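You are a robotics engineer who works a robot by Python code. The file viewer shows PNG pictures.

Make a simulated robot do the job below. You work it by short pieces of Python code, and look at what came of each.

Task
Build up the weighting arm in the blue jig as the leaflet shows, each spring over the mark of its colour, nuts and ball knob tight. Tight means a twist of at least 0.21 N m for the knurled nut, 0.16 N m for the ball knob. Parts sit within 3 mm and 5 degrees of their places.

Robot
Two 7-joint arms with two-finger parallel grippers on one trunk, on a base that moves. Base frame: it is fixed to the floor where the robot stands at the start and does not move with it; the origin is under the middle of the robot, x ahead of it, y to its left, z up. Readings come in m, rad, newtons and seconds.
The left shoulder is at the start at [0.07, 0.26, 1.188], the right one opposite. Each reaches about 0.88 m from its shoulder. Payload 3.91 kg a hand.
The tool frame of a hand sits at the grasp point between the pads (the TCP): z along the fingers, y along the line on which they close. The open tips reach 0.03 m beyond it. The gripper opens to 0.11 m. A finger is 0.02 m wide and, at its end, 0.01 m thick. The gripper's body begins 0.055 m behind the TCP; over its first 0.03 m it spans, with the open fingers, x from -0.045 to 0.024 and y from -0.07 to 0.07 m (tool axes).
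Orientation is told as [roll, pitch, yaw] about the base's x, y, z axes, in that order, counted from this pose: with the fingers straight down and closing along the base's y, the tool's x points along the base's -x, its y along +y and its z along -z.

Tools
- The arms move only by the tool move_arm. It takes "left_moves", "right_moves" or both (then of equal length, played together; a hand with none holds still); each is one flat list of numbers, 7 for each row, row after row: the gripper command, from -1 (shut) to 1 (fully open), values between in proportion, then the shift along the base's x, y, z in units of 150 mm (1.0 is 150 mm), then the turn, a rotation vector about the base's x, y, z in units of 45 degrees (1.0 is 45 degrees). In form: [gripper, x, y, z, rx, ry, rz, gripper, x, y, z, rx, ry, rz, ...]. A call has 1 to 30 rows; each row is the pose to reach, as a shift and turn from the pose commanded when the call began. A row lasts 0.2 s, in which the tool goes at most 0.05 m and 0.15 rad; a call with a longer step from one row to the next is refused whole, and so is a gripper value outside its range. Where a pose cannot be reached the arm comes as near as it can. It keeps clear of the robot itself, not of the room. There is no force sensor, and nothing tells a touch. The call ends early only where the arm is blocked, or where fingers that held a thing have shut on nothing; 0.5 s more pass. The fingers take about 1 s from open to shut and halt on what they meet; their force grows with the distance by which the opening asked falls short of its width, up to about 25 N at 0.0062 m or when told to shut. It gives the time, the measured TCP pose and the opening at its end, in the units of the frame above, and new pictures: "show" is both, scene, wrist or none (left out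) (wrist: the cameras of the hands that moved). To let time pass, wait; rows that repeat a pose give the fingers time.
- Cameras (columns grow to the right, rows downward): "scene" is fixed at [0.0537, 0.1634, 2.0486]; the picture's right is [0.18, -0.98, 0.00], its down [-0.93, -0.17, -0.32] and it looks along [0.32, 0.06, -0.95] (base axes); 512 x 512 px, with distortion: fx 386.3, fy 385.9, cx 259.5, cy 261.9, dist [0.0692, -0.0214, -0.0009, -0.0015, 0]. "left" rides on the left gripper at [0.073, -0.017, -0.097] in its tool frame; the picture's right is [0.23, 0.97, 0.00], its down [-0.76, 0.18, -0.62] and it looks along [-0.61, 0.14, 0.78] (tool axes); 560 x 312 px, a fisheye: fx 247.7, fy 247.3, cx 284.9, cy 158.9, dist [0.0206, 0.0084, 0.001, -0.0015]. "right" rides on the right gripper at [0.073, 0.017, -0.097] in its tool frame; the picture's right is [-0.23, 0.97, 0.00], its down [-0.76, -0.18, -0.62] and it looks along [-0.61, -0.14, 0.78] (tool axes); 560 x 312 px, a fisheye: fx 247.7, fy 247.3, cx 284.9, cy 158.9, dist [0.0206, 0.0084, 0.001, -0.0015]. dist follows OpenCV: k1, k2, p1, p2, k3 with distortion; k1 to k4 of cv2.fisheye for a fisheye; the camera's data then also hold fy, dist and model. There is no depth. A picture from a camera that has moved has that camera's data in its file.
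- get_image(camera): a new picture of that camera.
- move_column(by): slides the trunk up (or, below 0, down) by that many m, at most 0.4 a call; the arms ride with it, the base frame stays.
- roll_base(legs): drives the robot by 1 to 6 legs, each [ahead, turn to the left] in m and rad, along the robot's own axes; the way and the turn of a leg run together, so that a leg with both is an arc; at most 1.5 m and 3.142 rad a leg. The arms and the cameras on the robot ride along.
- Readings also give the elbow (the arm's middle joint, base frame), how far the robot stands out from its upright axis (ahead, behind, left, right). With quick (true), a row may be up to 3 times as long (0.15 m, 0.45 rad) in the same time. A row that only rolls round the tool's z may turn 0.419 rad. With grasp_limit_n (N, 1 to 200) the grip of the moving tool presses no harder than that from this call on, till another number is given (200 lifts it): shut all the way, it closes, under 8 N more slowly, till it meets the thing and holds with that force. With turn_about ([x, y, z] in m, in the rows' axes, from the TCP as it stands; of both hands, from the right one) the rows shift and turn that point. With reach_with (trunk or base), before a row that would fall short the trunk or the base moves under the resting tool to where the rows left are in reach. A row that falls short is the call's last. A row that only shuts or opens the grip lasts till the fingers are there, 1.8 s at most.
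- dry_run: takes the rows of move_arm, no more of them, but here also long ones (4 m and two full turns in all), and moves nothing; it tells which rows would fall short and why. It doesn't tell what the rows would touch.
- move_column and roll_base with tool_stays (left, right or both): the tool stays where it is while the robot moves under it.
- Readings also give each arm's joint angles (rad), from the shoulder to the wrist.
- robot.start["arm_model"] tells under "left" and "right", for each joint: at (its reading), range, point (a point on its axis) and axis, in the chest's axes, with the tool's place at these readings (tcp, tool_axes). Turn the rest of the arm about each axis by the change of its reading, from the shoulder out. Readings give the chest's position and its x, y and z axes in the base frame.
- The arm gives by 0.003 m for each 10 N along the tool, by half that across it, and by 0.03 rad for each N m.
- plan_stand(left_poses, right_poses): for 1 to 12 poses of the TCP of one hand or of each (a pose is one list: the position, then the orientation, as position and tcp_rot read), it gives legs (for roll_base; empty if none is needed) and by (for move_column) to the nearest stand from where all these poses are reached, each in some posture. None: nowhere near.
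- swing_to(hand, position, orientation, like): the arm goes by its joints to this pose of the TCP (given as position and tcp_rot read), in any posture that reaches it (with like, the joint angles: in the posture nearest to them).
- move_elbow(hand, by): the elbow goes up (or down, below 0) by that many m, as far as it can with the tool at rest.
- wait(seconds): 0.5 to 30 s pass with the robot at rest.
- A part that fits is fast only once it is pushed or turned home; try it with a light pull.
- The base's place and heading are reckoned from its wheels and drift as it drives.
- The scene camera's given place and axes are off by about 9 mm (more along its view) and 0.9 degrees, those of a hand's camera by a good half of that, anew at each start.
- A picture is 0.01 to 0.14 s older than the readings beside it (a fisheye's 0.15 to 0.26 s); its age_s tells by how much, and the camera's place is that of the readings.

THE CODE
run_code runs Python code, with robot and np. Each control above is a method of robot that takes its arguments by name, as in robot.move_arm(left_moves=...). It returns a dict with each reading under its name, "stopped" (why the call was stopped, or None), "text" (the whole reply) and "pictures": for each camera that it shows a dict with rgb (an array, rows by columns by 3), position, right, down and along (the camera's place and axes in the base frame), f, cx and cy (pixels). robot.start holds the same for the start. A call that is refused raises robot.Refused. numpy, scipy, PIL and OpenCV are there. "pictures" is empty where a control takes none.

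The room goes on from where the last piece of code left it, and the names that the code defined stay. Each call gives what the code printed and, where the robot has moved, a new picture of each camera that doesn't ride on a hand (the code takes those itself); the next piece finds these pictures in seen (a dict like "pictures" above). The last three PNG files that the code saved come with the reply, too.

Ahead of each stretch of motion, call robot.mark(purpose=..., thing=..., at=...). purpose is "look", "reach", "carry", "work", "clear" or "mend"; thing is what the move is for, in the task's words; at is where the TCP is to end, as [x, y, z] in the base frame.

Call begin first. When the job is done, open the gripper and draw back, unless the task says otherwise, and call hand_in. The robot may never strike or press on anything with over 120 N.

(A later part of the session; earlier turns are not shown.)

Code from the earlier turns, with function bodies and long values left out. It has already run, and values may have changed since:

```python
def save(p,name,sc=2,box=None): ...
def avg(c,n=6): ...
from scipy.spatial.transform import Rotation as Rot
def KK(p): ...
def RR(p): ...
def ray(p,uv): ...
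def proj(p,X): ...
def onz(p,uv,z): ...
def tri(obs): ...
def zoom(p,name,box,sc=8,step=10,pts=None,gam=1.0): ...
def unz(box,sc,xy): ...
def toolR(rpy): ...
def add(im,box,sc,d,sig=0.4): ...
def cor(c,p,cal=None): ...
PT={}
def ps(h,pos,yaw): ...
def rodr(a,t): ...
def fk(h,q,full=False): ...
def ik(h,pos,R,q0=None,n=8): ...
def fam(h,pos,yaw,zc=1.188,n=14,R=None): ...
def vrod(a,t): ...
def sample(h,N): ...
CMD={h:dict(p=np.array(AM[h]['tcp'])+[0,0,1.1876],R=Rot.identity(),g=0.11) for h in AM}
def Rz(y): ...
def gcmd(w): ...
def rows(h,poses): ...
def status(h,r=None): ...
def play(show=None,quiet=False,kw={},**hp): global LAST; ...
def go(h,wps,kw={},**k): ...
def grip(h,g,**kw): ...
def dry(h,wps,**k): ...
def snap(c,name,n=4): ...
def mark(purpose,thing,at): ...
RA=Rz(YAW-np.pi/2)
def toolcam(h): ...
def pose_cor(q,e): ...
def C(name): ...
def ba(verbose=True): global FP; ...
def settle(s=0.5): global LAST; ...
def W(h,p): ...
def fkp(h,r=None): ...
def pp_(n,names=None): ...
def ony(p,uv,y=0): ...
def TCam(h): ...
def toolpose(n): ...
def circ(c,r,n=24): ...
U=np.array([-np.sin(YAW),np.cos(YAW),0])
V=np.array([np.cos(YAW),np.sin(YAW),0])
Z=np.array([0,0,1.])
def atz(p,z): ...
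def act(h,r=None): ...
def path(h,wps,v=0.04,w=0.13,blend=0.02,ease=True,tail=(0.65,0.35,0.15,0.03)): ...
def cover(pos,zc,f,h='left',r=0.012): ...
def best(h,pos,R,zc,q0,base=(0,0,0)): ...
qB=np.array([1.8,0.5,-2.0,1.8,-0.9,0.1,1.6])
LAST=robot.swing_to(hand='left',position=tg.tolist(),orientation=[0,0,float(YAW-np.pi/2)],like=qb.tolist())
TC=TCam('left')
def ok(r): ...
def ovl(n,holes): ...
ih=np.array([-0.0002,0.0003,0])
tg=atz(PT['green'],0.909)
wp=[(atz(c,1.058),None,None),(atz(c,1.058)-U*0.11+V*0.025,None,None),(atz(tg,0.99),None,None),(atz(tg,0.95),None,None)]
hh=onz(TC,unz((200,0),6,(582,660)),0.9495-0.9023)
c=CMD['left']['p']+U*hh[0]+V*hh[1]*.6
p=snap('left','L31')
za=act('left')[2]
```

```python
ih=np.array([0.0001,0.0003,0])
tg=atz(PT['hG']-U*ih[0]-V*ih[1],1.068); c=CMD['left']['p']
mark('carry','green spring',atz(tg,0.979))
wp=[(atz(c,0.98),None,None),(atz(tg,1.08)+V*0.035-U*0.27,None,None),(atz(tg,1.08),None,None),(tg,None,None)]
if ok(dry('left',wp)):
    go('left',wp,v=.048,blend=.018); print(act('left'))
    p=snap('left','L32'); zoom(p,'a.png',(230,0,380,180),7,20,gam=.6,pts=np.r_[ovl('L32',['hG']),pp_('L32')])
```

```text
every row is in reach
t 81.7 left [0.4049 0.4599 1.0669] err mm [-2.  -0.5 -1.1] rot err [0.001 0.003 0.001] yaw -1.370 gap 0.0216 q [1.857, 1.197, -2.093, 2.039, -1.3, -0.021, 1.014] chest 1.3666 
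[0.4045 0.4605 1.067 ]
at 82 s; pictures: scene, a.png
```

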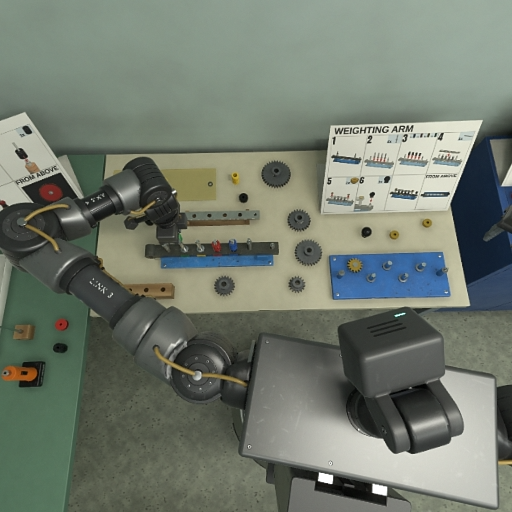

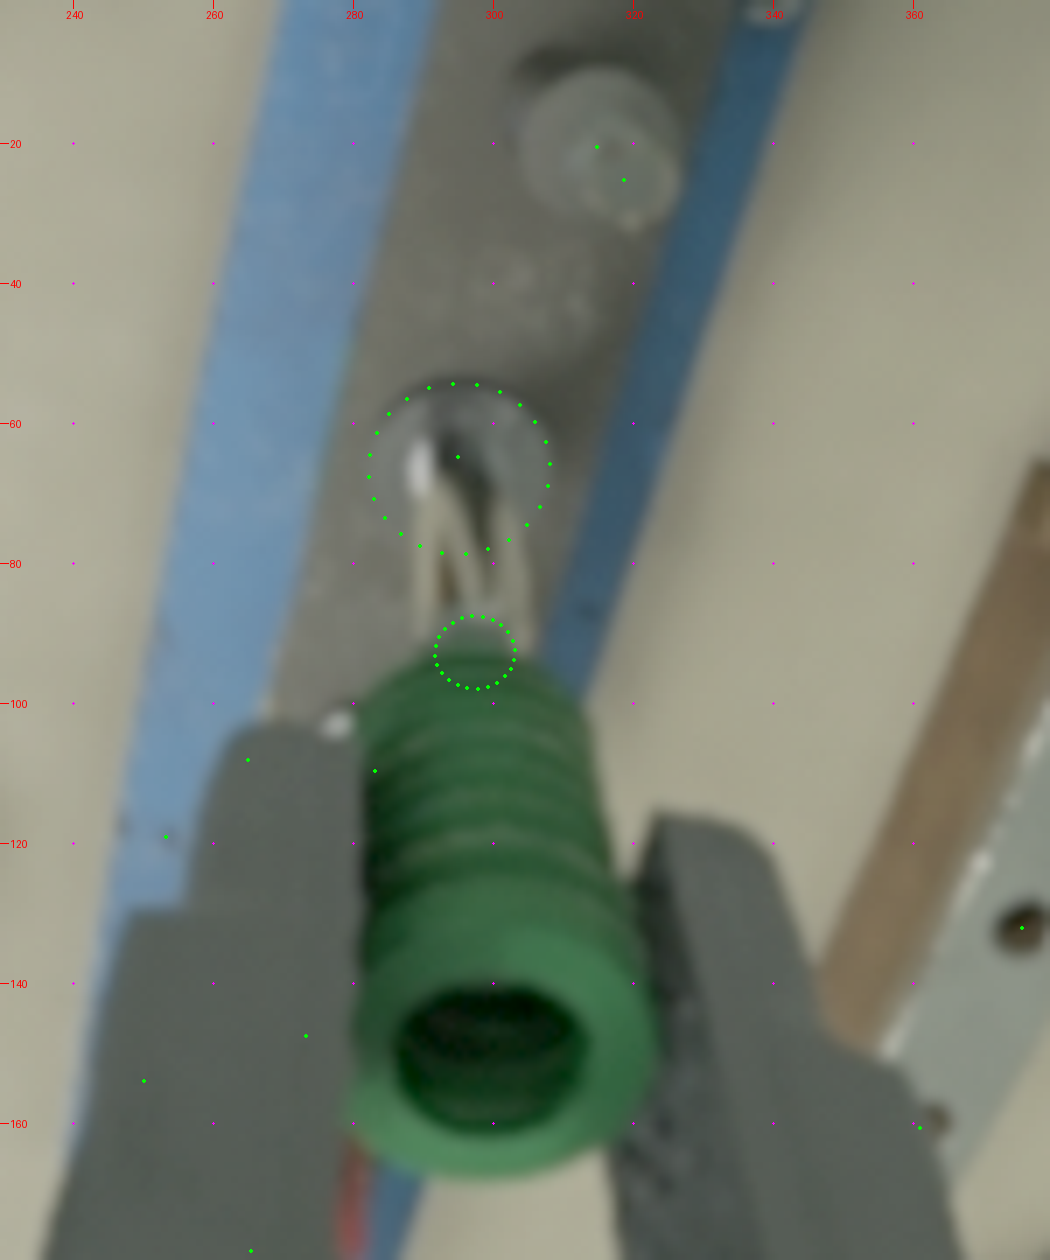

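```python
hh=onz(TC,unz((230,0),7,(476,654)),1.067-.993); print(hh)
c=CMD['left']['p']+(U*(hh[0]-ih[0])+V*(hh[1]-ih[1]))*0.4
go('left',[(c-Z*0.012,None,None),(atz(c,0.979),None,None)],v=0.016,blend=0.003,tail=(.6,.25)); print(act('left'))
p=snap('left','L33'); zoom(p,'a.png',(230,0,380,220),5,20,gam=.6)
c=CMD['left']['p'].copy()
for yw,tl in [(-.2,15),(-.5,15),(-.5,20),(-.7,20)]:
    R=Rz(yw)*Rot.from_euler('y',-np.radians(tl)); print(yw,tl,[(round(best('left',atz(PT[n],z),R,1.367,qB)[0],2)) for n,z in [('yellow',.908),('hY',1.07),('hY',.98)]])
    dry('left',[(atz(c,1.06),None,None),(atz(PT['yellow'],0.99),R,None),(atz(PT['yellow'],0.908),R,None),(atz(PT['yellow'],0.99),R,None),(atz(PT['hY'],1.08),R,None),(atz(PT['hY'],0.98),R,None)],v=.05,w=.15,ease=False)
```

```text
[0.0002 0.0016 0.074 ]
t 83.6 left [0.4066 0.4612 0.9799] err mm [-0.8  0.6  0.9] rot err [0.001 0.003 0.001] yaw -1.370 gap 0.0216 q [1.634, 1.138, -2.149, 1.909, -1.07, -0.14, 0.929] chest 1.3681 
[0.4065 0.4614 0.9803]
-0.2 15 [np.float64(0.59), np.float64(0.28), np.float64(0.42)]
every row is in reach
-0.5 15 [np.float64(0.51), np.float64(0.32), np.float64(0.46)]
every row is in reach
-0.5 20 [np.float64(0.66), np.float64(0.29), np.float64(0.44)]
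every row is in reach
-0.7 20 [np.float64(0.56), np.float64(0.34), np.float64(0.48)]
every row is in reach
at 84 s; pictures: scene, a.png
```

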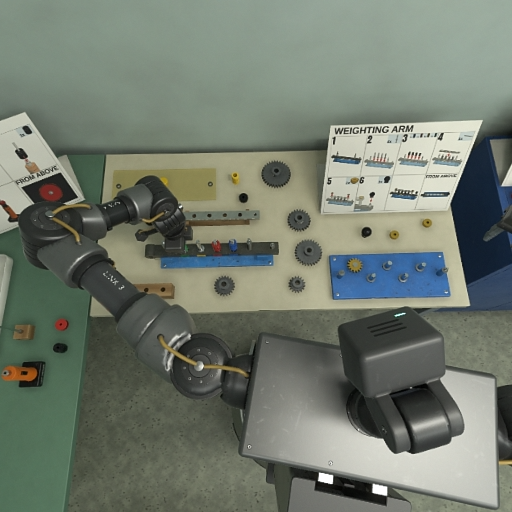

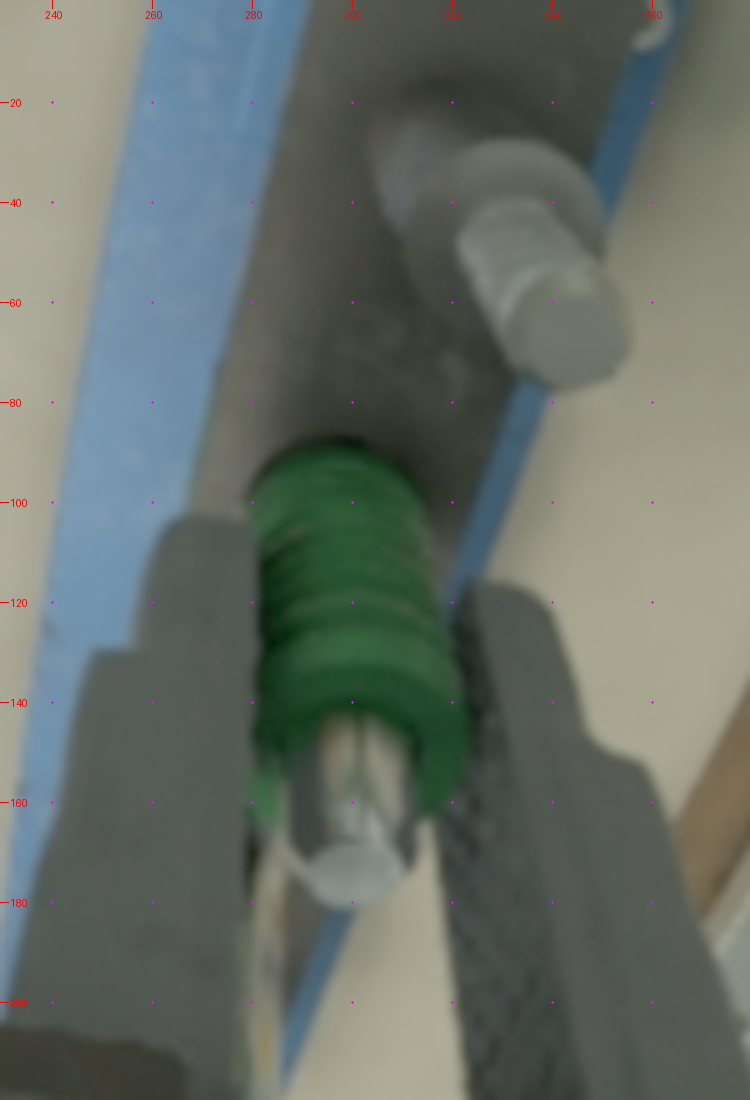

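```python
add('L33',(230,0),5,dict(sL=(567,332),shL=(510,232)),0.7)
c=CMD['left']['p'].copy()
mark('clear','green spring',atz(c,1.05)); grip('left',0.046)
TL=Rot.from_euler('y',-np.radians(16)); RY=Rz(-0.5)*TL
def tz(R): return R.apply([0,0,-1.])
tg=atz(PT['yellow'],0.890)-tz(RY)*0.018
mark('reach','yellow spring',tg)
wp=[(atz(c,1.058),None,None),(atz(tg,0.995),RY,None),(atz(tg,0.953),None,None)]
if ok(dry('left',wp+[(tg,None,None)],v=.048)):
    go('left',wp,v=.048,blend=.018); print(act('left'))
    p=snap('left','L34'); zoom(p,'b.png',(200,0,420,240),6,20,gam=.7,pts=np.r_[pp_('L34'),proj(C('L34'),circ(atz(PT['yellow'],.8605),.011))])
```

```text
t 84.4 left [0.4067 0.4613 0.9798] err mm [-0.7  0.7  0.8] rot err [0.001 0.003 0.001] yaw -1.370 gap 0.0465 q [1.634, 1.138, -2.149, 1.909, -1.07, -0.14, 0.929] chest 1.3681 
every row is in reach
t 87.4 left [0.6956 0.363  0.9531] err mm [-0.9  0.4  0.1] rot err [ 0.001  0.002 -0.005] yaw -0.505 gap 0.0465 q [1.389, 0.489, -1.906, 0.777, -0.873, 0.211, 1.475] chest 1.3697 
[0.6961 0.3631 0.9537]
at 87 s; pictures: scene, b.png
```

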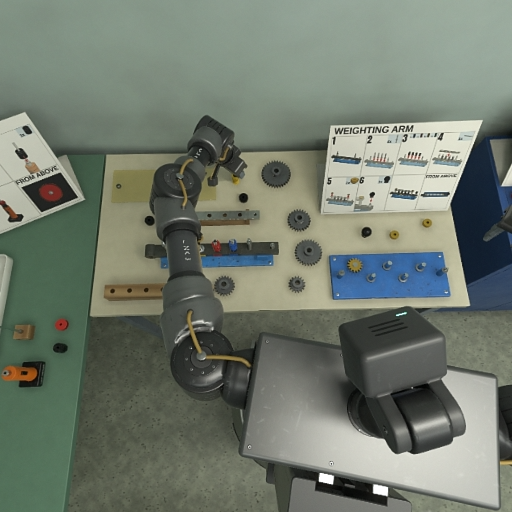

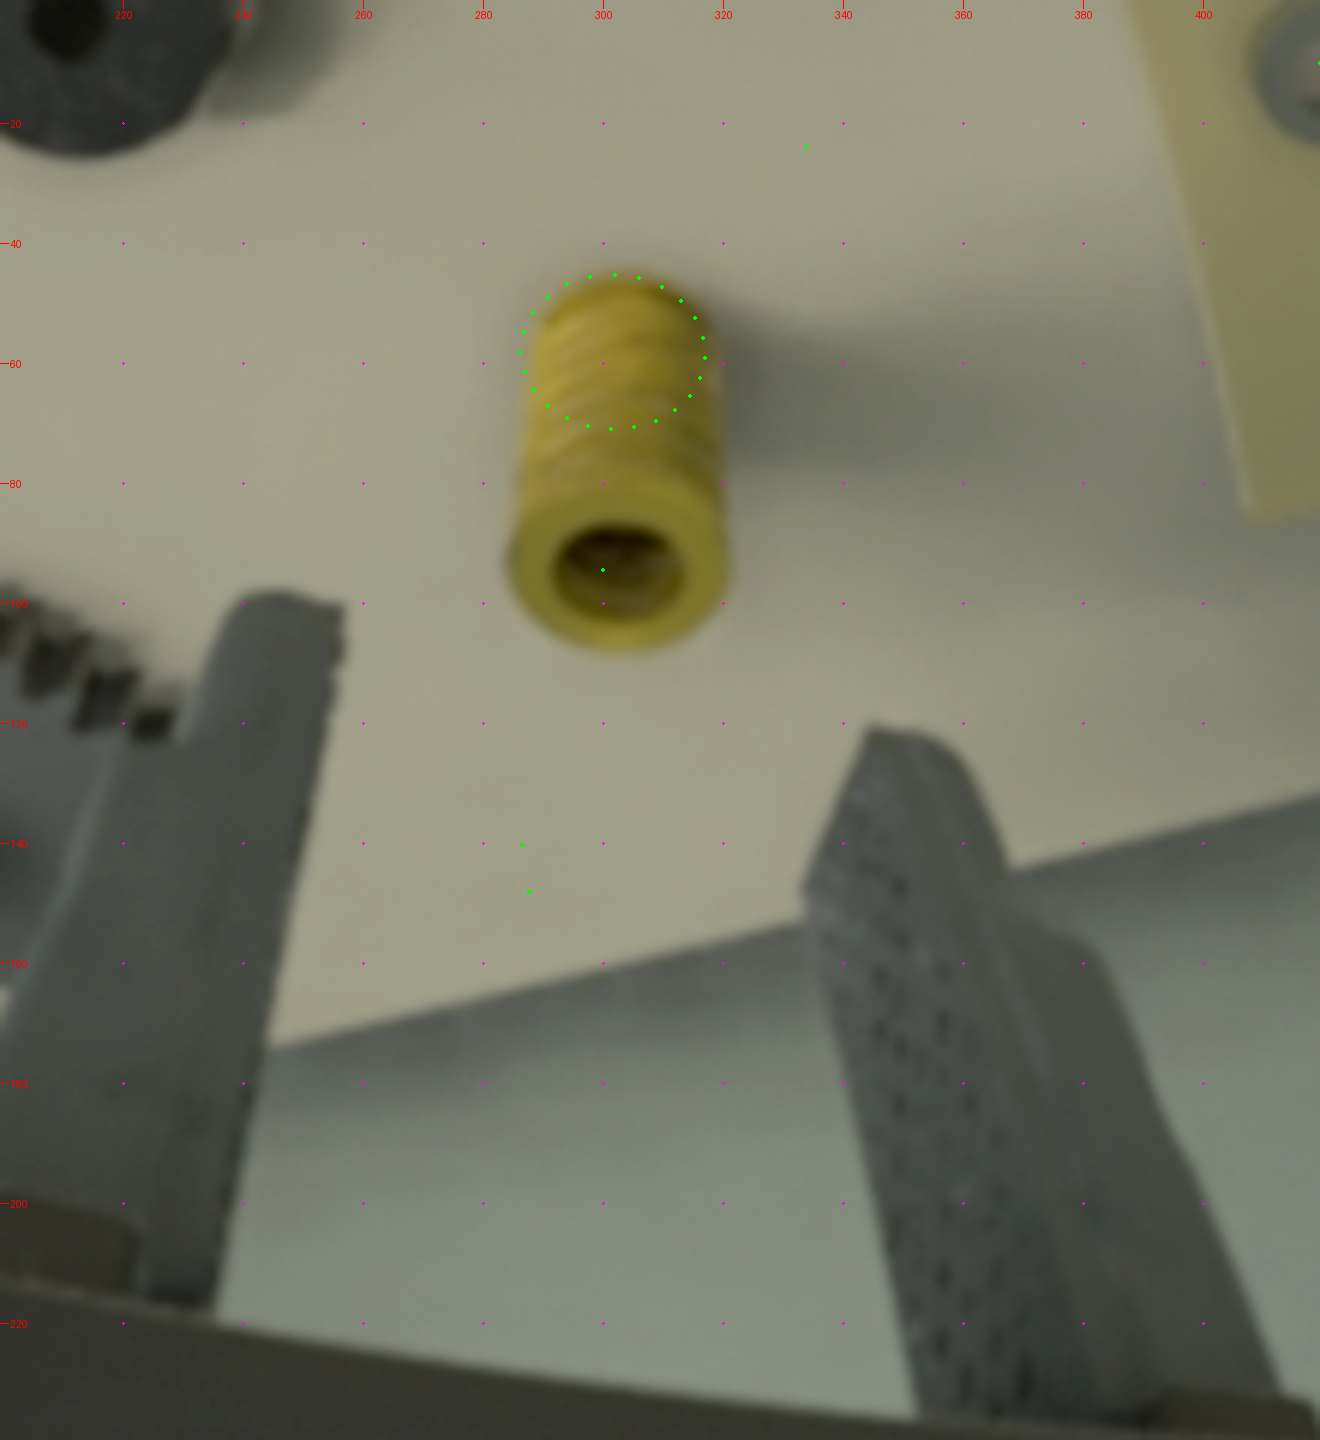

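```python
def rel(h,r=None):
    r=r or LAST; tc=TCam(h); R=toolR(r[h+'_tcp_rot']); q=dict(tc)
    for k in ('position','right','down','along'): q[k]=R@tc[k]
    return q
add('L34',(200,0),6,dict(yellow=(619,573)))
d=onz(rel('left'),unz((200,0),6,(619,573)),0.9023-0.9537); want=tz(RY)*0.018; print(d,want)
c=CMD['left']['p']+atz(d-want,0)*0.85
go('left',[(atz(c,0.9075),None,0.042)],v=.025,tail=(.6,.25,.05)); grip('left',0.0); print(act('left'))
p=snap('left','L35'); za=act('left')[2]
zoom(p,'a.png',(220,40,400,220),6,20,gam=.7,pts=proj(rel('left'),np.r_[circ(atz(want,.9023-za),.011),circ(atz(want,.9023-za),.0065),circ(atz(want,.8605-za),.011)]))
```

```text
[ 0.0052 -0.0009 -0.0514] [ 0.0044 -0.0024 -0.0173]
t 88.6 left [0.6969 0.364  0.9072] err mm [-0.4  0.2 -0.3] rot err [ 0.001  0.002 -0.005] yaw -0.505 gap 0.0436 q [1.316, 0.41, -1.998, 0.616, -0.768, 0.311, 1.478] chest 1.3665 
t 89.6 left [0.6965 0.3641 0.9075] err mm [-0.8  0.3  0. ] rot err [0.001 0.001 0.006] yaw -0.494 gap 0.0217 q [1.316, 0.414, -1.991, 0.623, -0.773, 0.3, 1.485] chest 1.3665 
[0.6962 0.3644 0.9079]
at 90 s; pictures: scene, a.png
```

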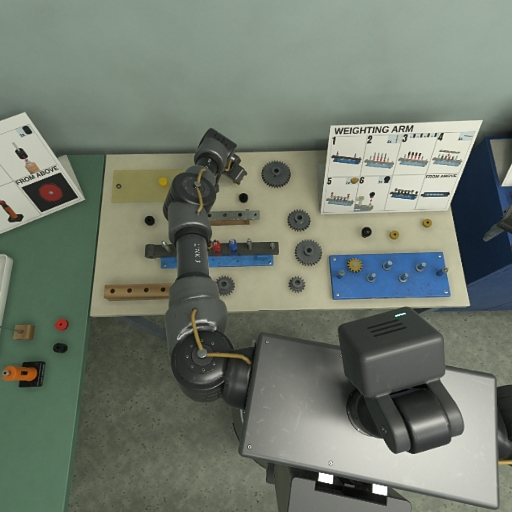

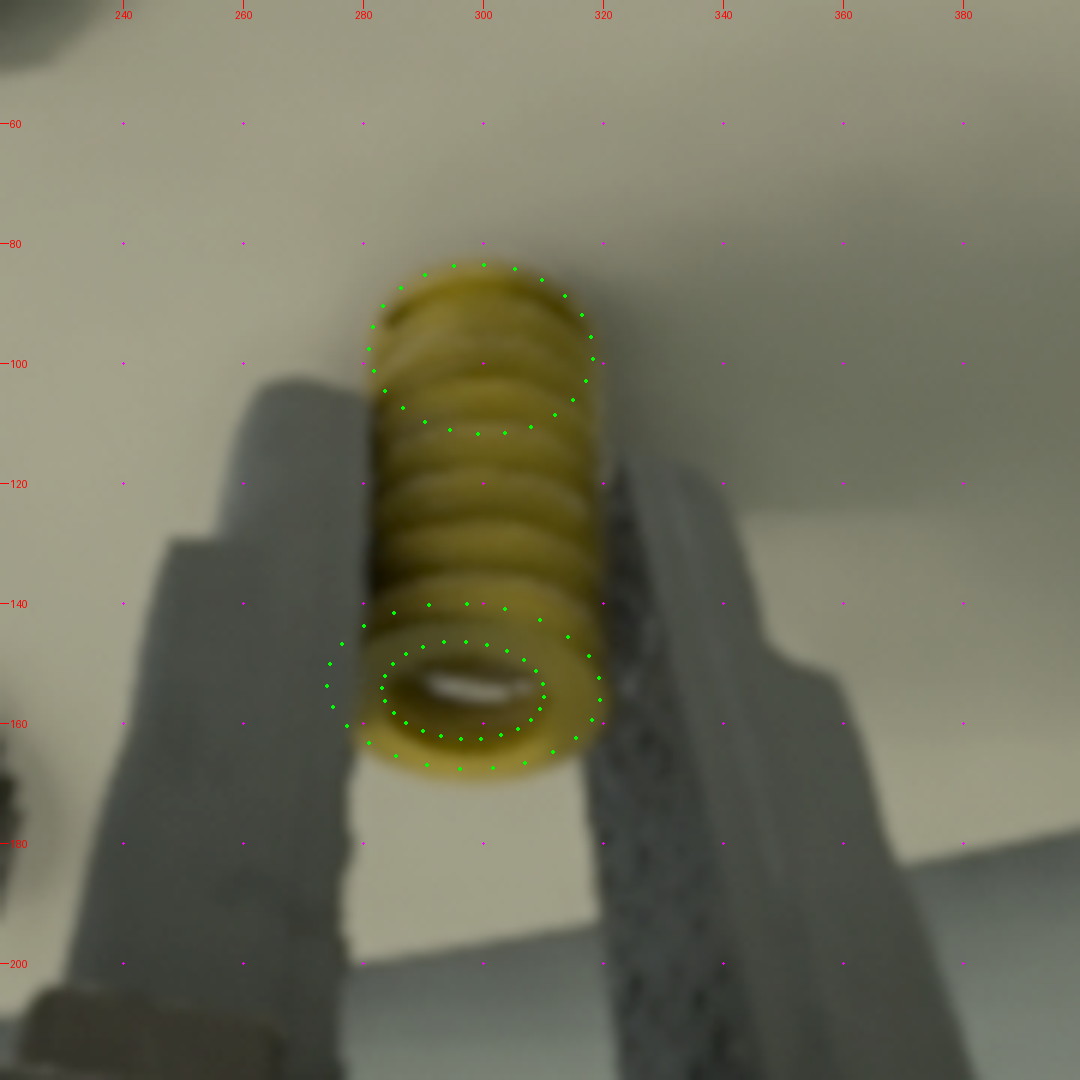

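```python
ihw=-U*0.0051+V*0.0003
tg=atz(PT['hY']-ihw,1.066); c=CMD['left']['p']; R2=RA*TL
mark('carry','yellow spring',atz(tg,0.979))
wp=[(atz(c,0.97),None,None),(atz(tg,1.078)+V*0.07,R2,None),(atz(tg,1.078),None,None),(tg,None,None)]
if ok(dry('left',wp+[(atz(tg,.978),None,None)])):
    go('left',wp,v=.046,blend=.018); print(act('left'))
    p=snap('left','L36'); zoom(p,'a.png',(230,0,380,180),7,20,gam=.6,pts=np.r_[ovl('L36',['hG','hY'])])
```

```text
every row is in reach
t 92.8 left [0.4159 0.4175 1.0663] err mm [-0.   0.8  0.3] rot err [-0.    -0.002  0.001] yaw -1.371 gap 0.0217 q [1.759, 1.271, -2.002, 2.023, -1.094, 0.106, 0.937] chest 1.3704 
[0.4159 0.4177 1.0664]
at 93 s; pictures: scene, a.png
```

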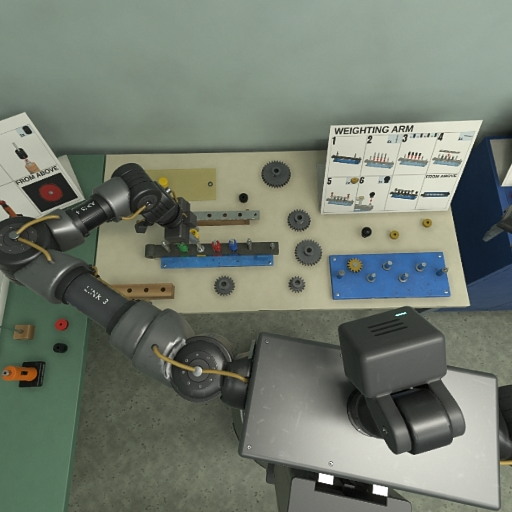

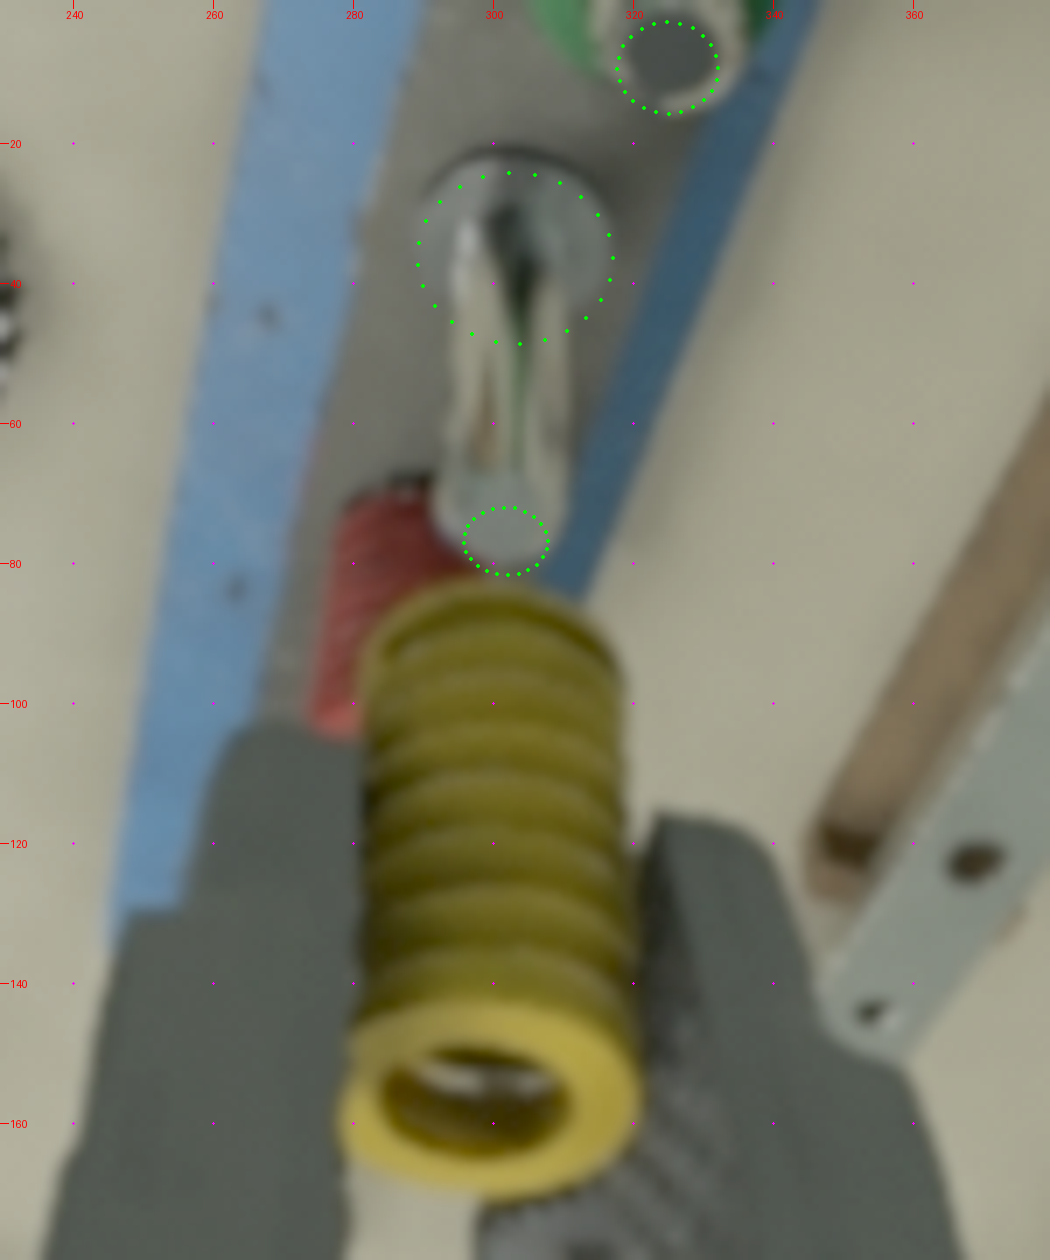

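```python
add('L36',(230,0),7,dict(b4=(975,862),b5=(874,1013),s2=(266,318),s3=(236,589)))
d=onz(rel('left'),unz((230,0),7,(503,532)),0.993-1.0664); d2=onz(rel('left'),unz((230,0),7,(513,246)),0.931-1.0664); print(d-ihw,d2-ihw)
c=CMD['left']['p']+atz((d+d2)/2-ihw,0)*0.7+[0,.0003,0]
go('left',[(c-Z*0.012,None,None),(atz(c,0.9785),None,None)],v=0.016,blend=0.003,tail=(.6,.25)); print(act('left'))
p=snap('left','L37'); zoom(p,'a.png',(230,0,380,240),5,20,gam=.6)
ba(['b0','b1','b2','b3','b4','b5','hG','hB','sL','sR','shL','sK','n1','n2','ball','green'])
```

```text
[ 0.0008 -0.0012 -0.0734] [ 0.0004 -0.0005 -0.1354]
t 94.7 left [0.4166 0.417  0.9798] err mm [0.3 0.6 1.3] rot err [-0.    -0.002  0.001] yaw -1.371 gap 0.0217 q [1.583, 1.197, -2.112, 1.906, -0.852, 0.017, 0.848] chest 1.3666 
[0.4163 0.4169 0.9795]
FP [0.0094 0.0009 0.0297]
scene [-0.0027  0.0016 -0.0018 -0.021   0.0036  0.0064] [0.0033 0.0036 0.0018 0.003  0.0026 0.0012]
left [-0.0066 -0.002   0.0118 -0.0014 -0.0049 -0.009 ] [0.0003 0.0006 0.001  0.0016 0.0014 0.0013]
right [-0.0022  0.0009  0.0057 -0.0009 -0.0002 -0.0038] [0.0004 0.0007 0.0011 0.0021 0.002  0.0014]
b0 [0.528  0.5163 0.8872] [0.7 0.6 1.3] L0:0.0 R0:0.1 S0:0.0 L2:0.2 L3:0.2
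b1 [0.5381 0.4674 0.8871] [0.8 0.6 1.4] S0:0.1 L0:0.2 R0:0.3 L2:0.1
b2 [0.5478 0.4186 0.8872] [0.7 0.6 1.3] S0:0.1 L0:0.1 R0:0.1 L2:0.1 L3:0.3 L18:0.3
b3 [0.558  0.3697 0.8871] [0.7 0.6 1.4] S0:0.1 L0:0.1 R0:0.2 L2:0.3 L4:0.1
b4 [0.5678 0.3209 0.8871] [0.7 0.6 1.3] S0:0.1 R0:0.6 L4:0.3 L20:0.1 L36:0.2
b5 [0.5785 0.2719 0.8872] [0.8 0.6 1.3] S0:0.2 L4:0.2 L20:0.1 L36:0.1
ball [ 0.5805 -0.0944  0.8829] [0.8 0.9 1.5] S0:0.1 L0:0.1 R0:0.3 R20:0.1 L30:0.1
green [ 0.5651 -0.0001  0.9021] [0.7 0.7 1.4] S0:0.3 L0:1.0 R0:0.2 S19:0.1 R20:0.3 L30:0.0
hB [0.437  0.3144 0.9251] [0.5 0.5 1.2] S0:0.1 L0:0.1 R0:0.1 L2:0.1 L4:0.1
hG [0.4069 0.4609 0.9251] [0.4 0.5 1.2] S0:0.0 L0:0.1 R0:0.1 L2:0.3 L3:0.0 L16:0.0 L13:0.2
n1 [ 0.5909 -0.1869  0.8742] [1.4 1.1 2.3] S0:0.1 R0:0.2 R20:0.1
n2 [ 0.6507 -0.2885  0.8742] [1.8 1.6 2.3] S0:0.1 R0:0.2
sK [0.4609 0.1968 0.954 ] [0.9 1.  1.8] S0:0.2 L0:0.2
sL [0.3967 0.51   0.9999] [0.5 0.5 1.7] S0:0.1 L0:0.3 L16:0.2 L18:0.3 L33:0.8
sR [0.4469 0.2657 0.9988] [0.6 0.6 1.3] S0:0.1 L0:0.2 R0:0.1
shL [0.3971 0.5101 0.9741] [0.5 0.5 1.4] L18:0.6 L16:0.6 L3:0.2 L33:0.7
fingers [[0.2, 0.0], [-0.1, -0.7], [-0.4, -0.8], [-0.4, 0.2], [-0.2, 0.5], [-0.2, 0.1], [0.1, -0.0], [-0.1, 0.1], [-0.2, 0.2], [-0.1, 0.1], [0.0, -0.1]]
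cost 48.6837492406971 486
at 95 s; pictures: scene, a.png
```

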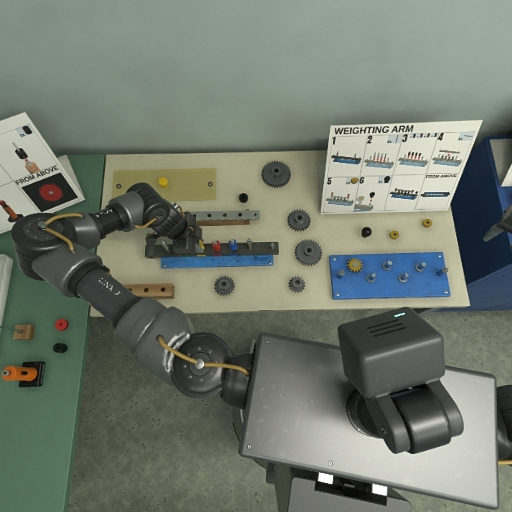

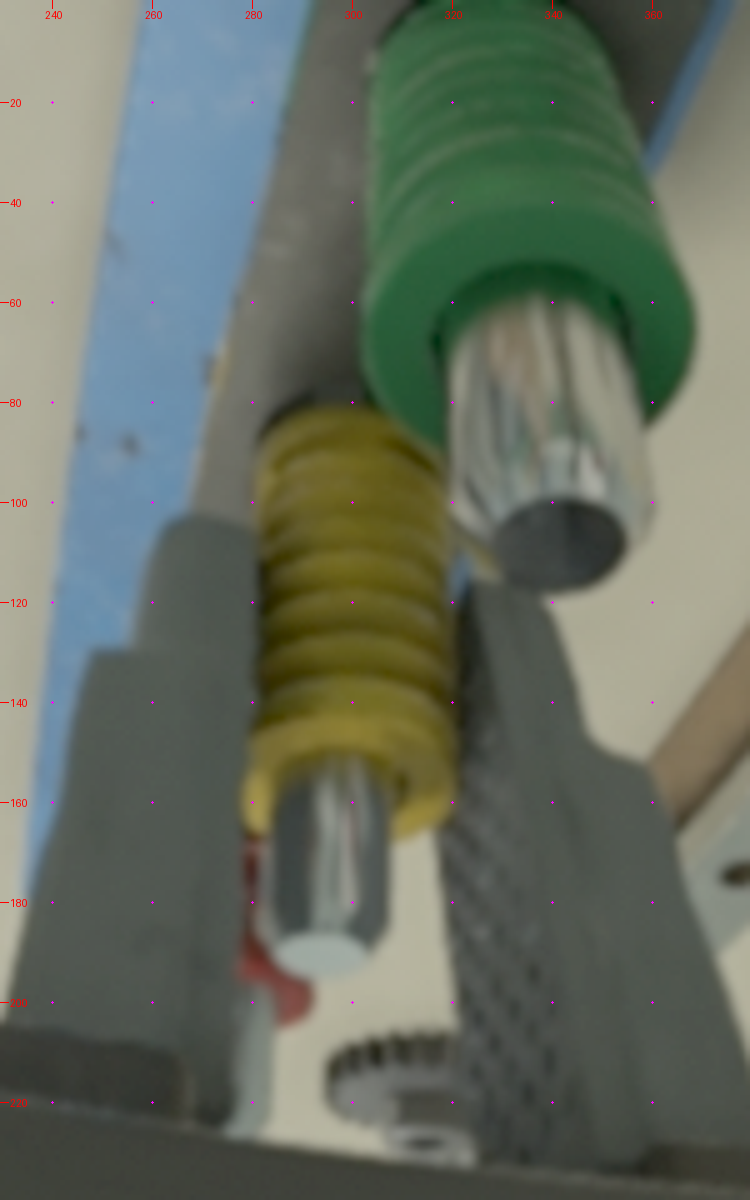

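```python
c=CMD['left']['p'].copy(); TC=TCam('left')
mark('clear','yellow spring',atz(c,1.05)); grip('left',0.048)
BC=np.mean([PT['b%d'%i] for i in range(6)],0); tg=atz(BC,0.903); print(BC)
mark('reach','bar',tg)
wp=[(atz(c,1.056),None,None),(atz(c,1.056)+V*0.06,RA*Rot.from_euler('y',-.14),None),(atz(tg,0.99),RA,None),(atz(tg,0.945),None,None)]
if ok(dry('left',wp+[(tg,None,None)],v=.044)):
    go('left',wp,v=.044,blend=.018); print(act('left'))
    p=snap('left','L38'); zoom(p,'b.png',(180,0,440,240),6,20,gam=.7,pts=pp_('L38'))
    save(p,'a.png',3)
```

```text
t 95.5 left [0.4168 0.4171 0.9796] err mm [0.5 0.7 1.1] rot err [-0.    -0.002  0.001] yaw -1.371 gap 0.0474 q [1.581, 1.197, -2.112, 1.904, -0.852, 0.019, 0.848] chest 1.3666 
[0.553  0.3942 0.8871]
every row is in reach
t 97.8 left [0.5524 0.3933 0.9453] err mm [-0.6 -0.9  0.3] rot err [-0.003 -0.003  0.   ] yaw -1.371 gap 0.0474 q [1.522, 0.705, -2.128, 1.377, -0.983, 0.072, 0.904] chest 1.3692 
[0.5519 0.3936 0.9451]
at 98 s; pictures: scene, b.png, a.png
```

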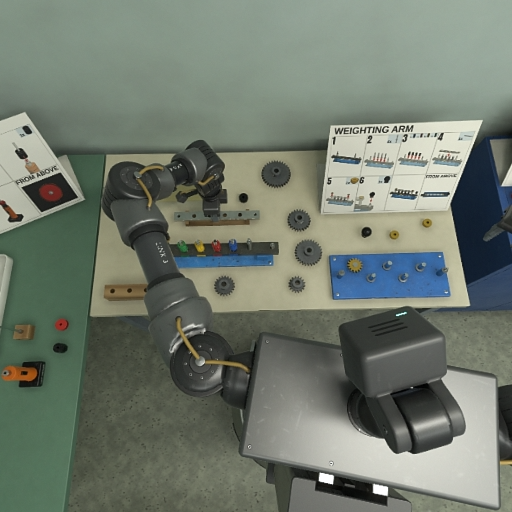

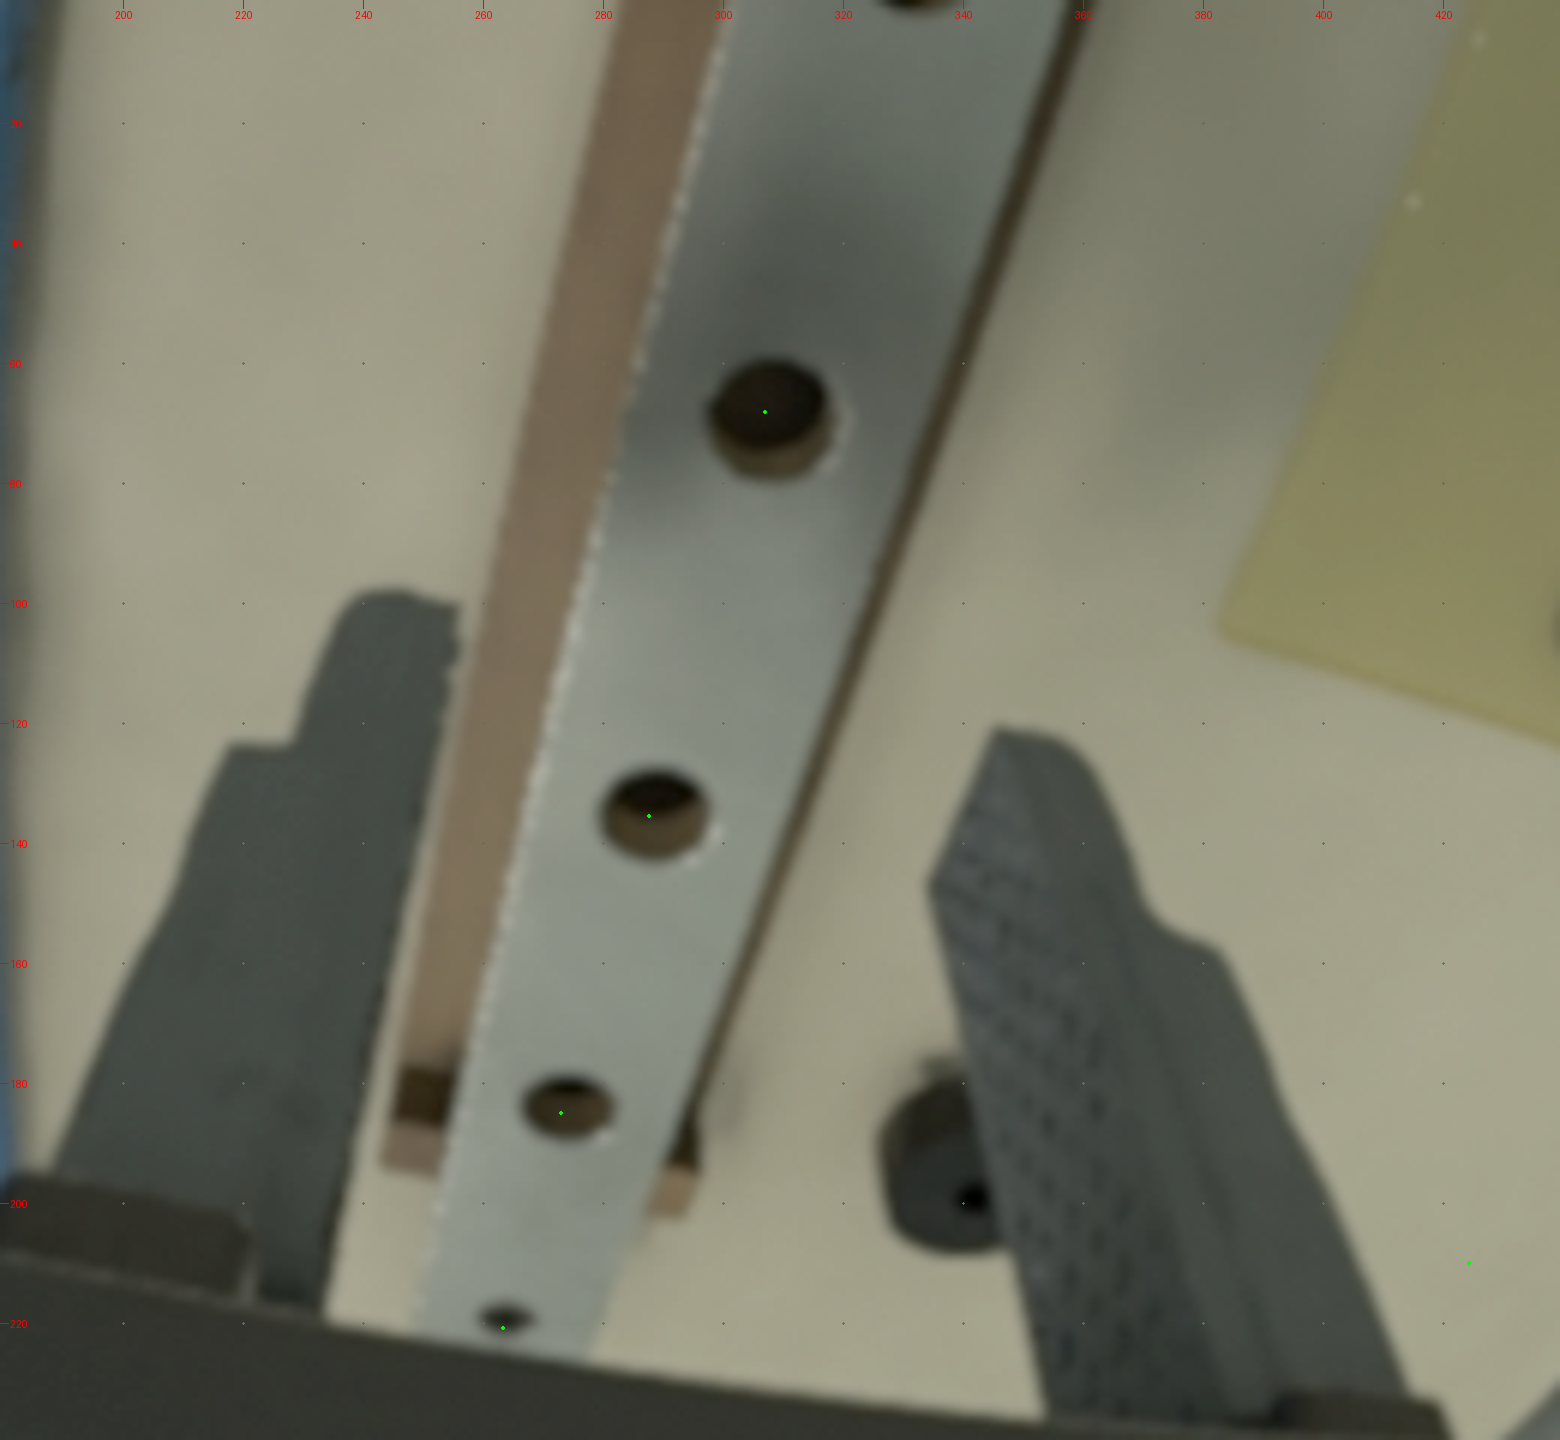

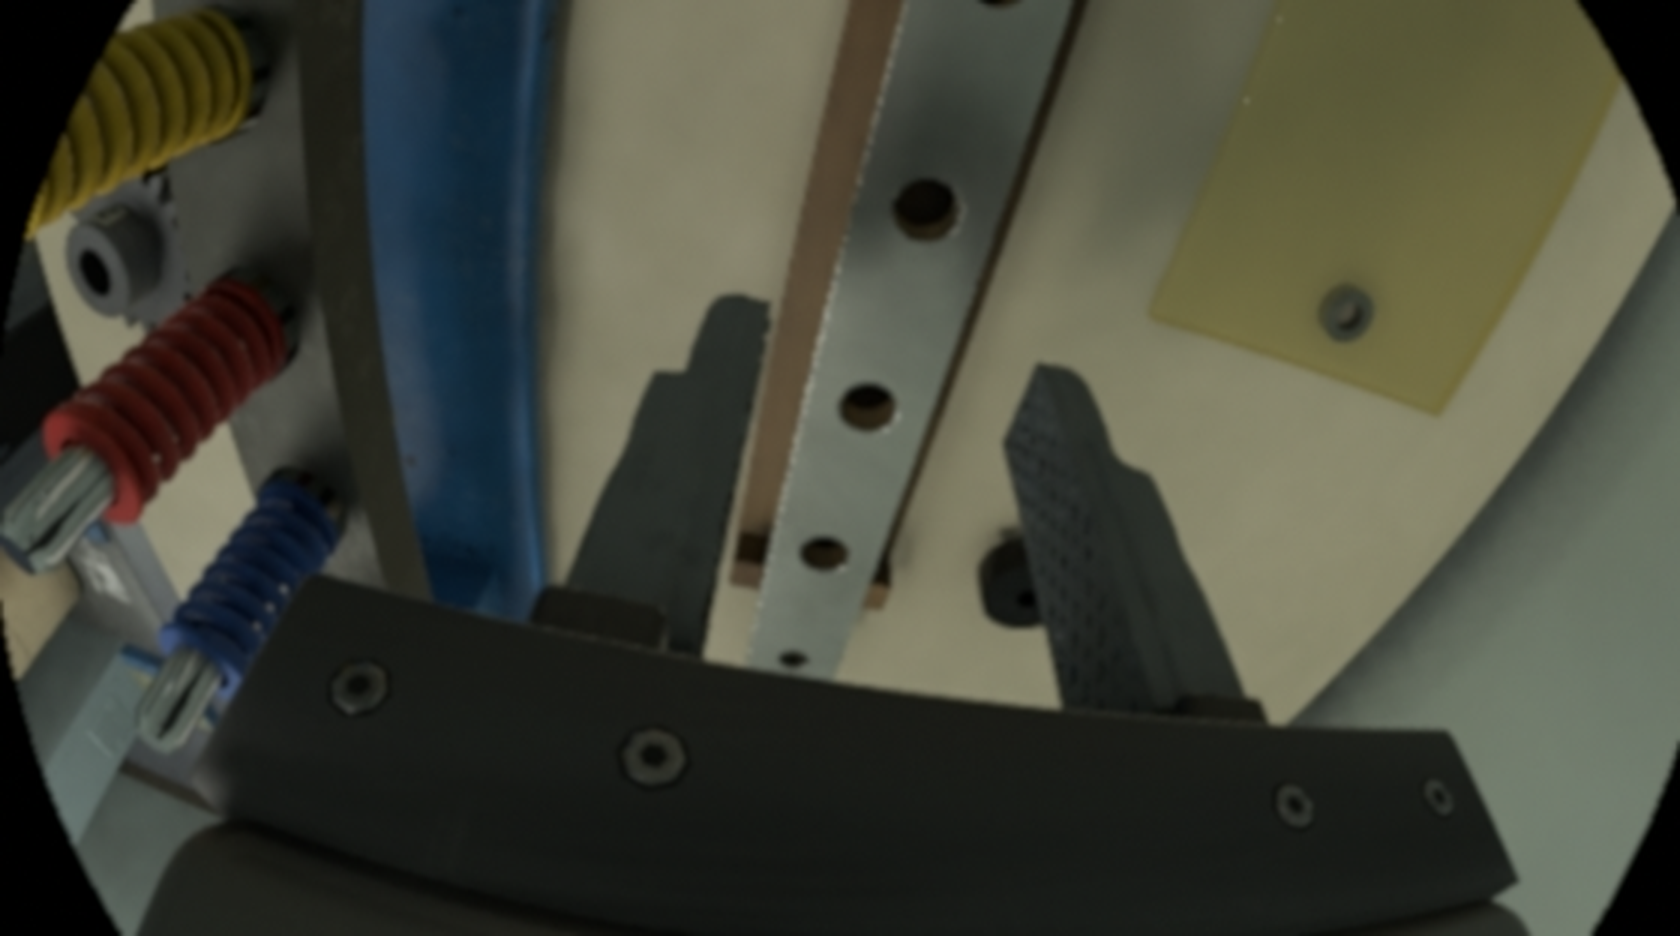

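```python
B38=dict(b2=(772,420),b3=(655,814),b4=(568,1107),b5=(507,1319))
add('L38',(180,0),6,B38)
H=np.array([onz(TC,unz((180,0),6,v),0.9452-0.8871) for v in B38.values()]); print(H, np.polyfit(H[:,0],H[:,1],1))
m=(H[0]+H[1])/2
c=CMD['left']['p']+U*(m[0]-.0004)+V*(m[1]-.0008)
go('left',[(atz(c,0.903),None,None)],v=.025,tail=(.6,.25,.05)); grip('left',0.0); print(act('left'))
p=snap('left','L39'); za=act('left')[2]
zoom(p,'a.png',(220,0,400,240),6,20,gam=.7,pts=pp_('L39'))
```

```text
[[ 0.0236  0.0016  0.0581]
 [-0.0257  0.0015  0.0581]
 [-0.0749  0.0014  0.0581]
 [-0.1242  0.0015  0.0581]] [0.0007 0.0015]
t 99.1 left [0.5527 0.3928 0.9035] err mm [-1.4 -0.1  0.5] rot err [-0.003 -0.003  0.   ] yaw -1.371 gap 0.0474 q [1.429, 0.663, -2.126, 1.276, -0.92, 0.068, 0.869] chest 1.3692 
t 100.1 left [0.553  0.3927 0.9032] err mm [-1.1 -0.2  0.2] rot err [-0.003 -0.001  0.   ] yaw -1.371 gap 0.0297 q [1.428, 0.661, -2.126, 1.272, -0.92, 0.07, 0.867] chest 1.3692 
[0.5532 0.3926 0.9033]
at 100 s; pictures: scene, a.png
```

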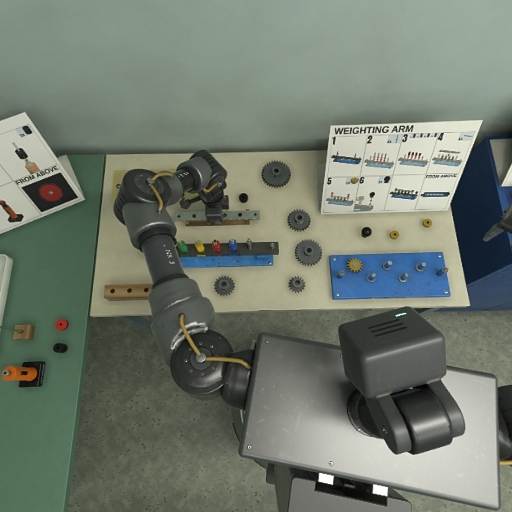

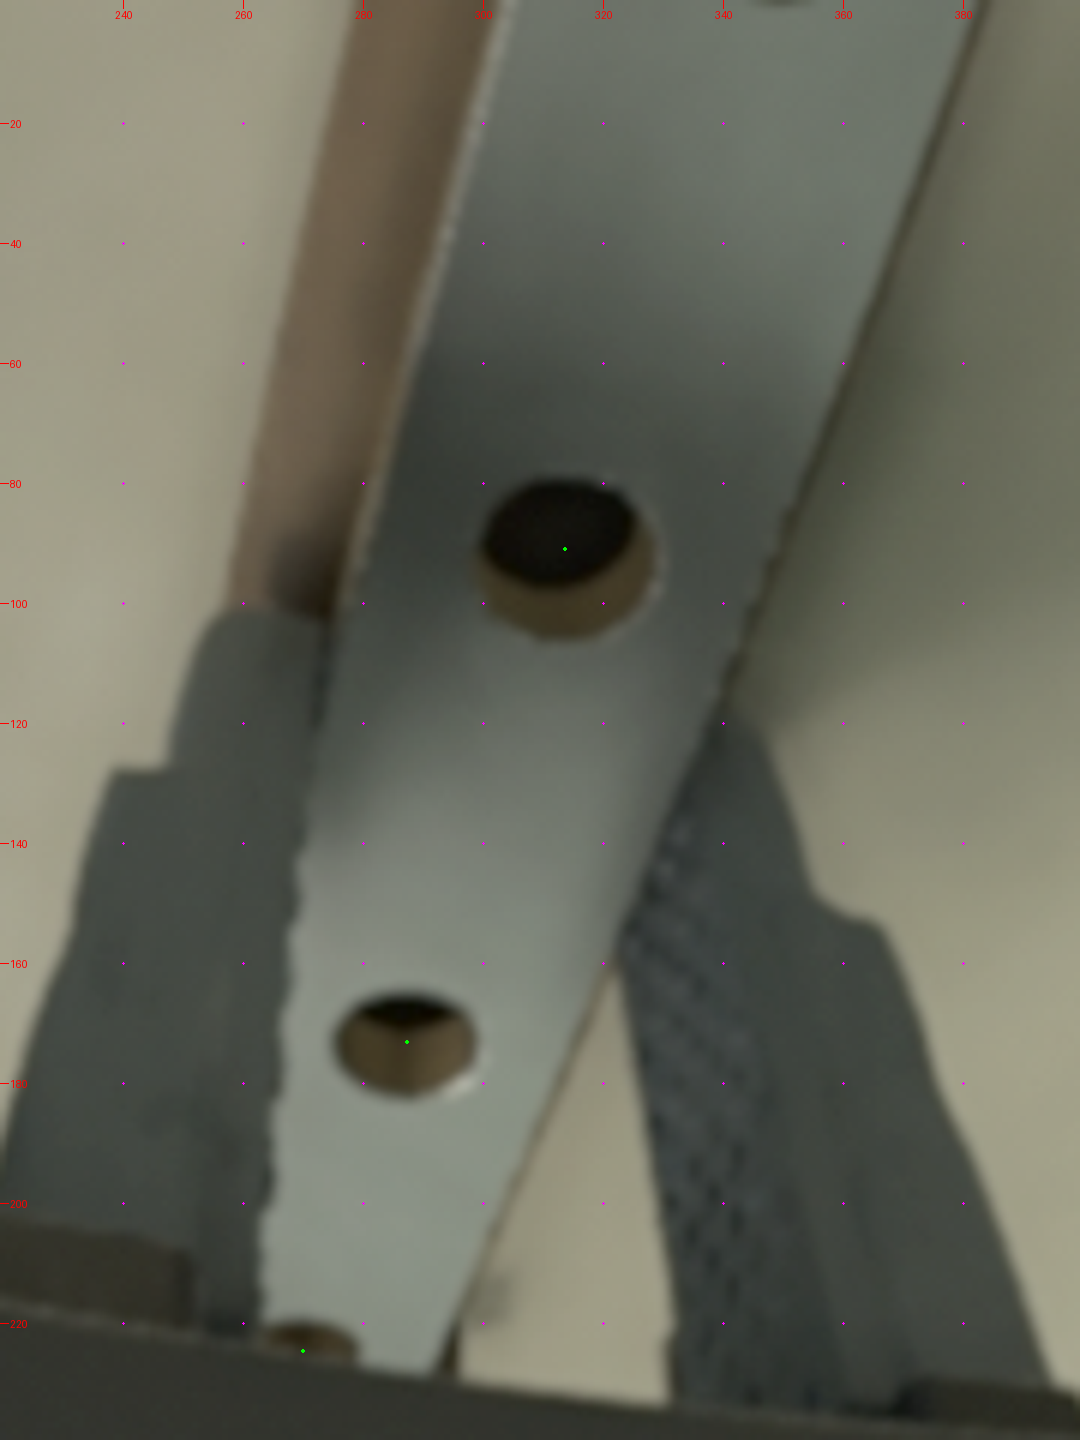

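```python
B39=[(567,560),(406,1045)]
for dz in (.0162,.018): print([onz(TC,unz((220,0),6,v),dz) for v in B39])
add('L39',(220,0),6,dict(b2=B39[0],b3=B39[1]),0.7)
ih=np.mean([onz(TC,unz((220,0),6,v),.0162) for v in B39],0)
AC=np.mean([PT[k] for k in ('hG','hY','hR','hB')],0); print(AC,ih)
tg=atz(AC-U*ih[0]-V*ih[1],1.036); c=CMD['left']['p']
mark('carry','bar',atz(tg,0.998))
wp=[(atz(c,0.96),None,None),(atz(tg,1.052)+V*0.075,None,None),(atz(tg,1.05),None,None),(tg,None,None)]
if ok(dry('left',wp+[(atz(tg,.99),None,None)])):
    go('left',wp,v=.032,blend=.015); print(act('left'))
    p=snap('left','L40'); zoom(p,'a.png',(180,0,400,240),6,20,gam=.6,pts=np.r_[pp_('L40'),proj(C('L40'),np.r_[circ(atz(PT['hY'],.993),.004),circ(atz(PT['hR'],.993),.004)])])
    s=snap('scene','S40'); zoom(s,'b.png',(140,200,300,280),10,pts=proj(C('S40'),[atz(AC+U*u,act('left')[2]-.0162) for u in (-.125,-.075,-.025,.025,.075,.125)]))
    zoom(p,'c.png',(0,0,560,312),3,50,gam=.7,pts=pp_('L40'))
```

```text
[array([0.0259, 0.0005, 0.0162]), array([-0.0244,  0.0002,  0.0162])]
[array([0.0252, 0.0009, 0.018 ]), array([-0.026 ,  0.0006,  0.018 ])]
[0.4219 0.3876 0.9251] [0.0007 0.0003 0.0162]
every row is in reach
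t 102.9 left [0.4224 0.3872 1.0354] err mm [ 0.7  0.4 -0.6] rot err [-0.003 -0.003  0.   ] yaw -1.371 gap 0.0297 q [1.759, 0.998, -2.119, 2.073, -1.176, -0.093, 1.229] chest 1.3679 
[0.4216 0.3871 1.0358]
at 103 s; pictures: scene, a.png, b.png, c.png
```

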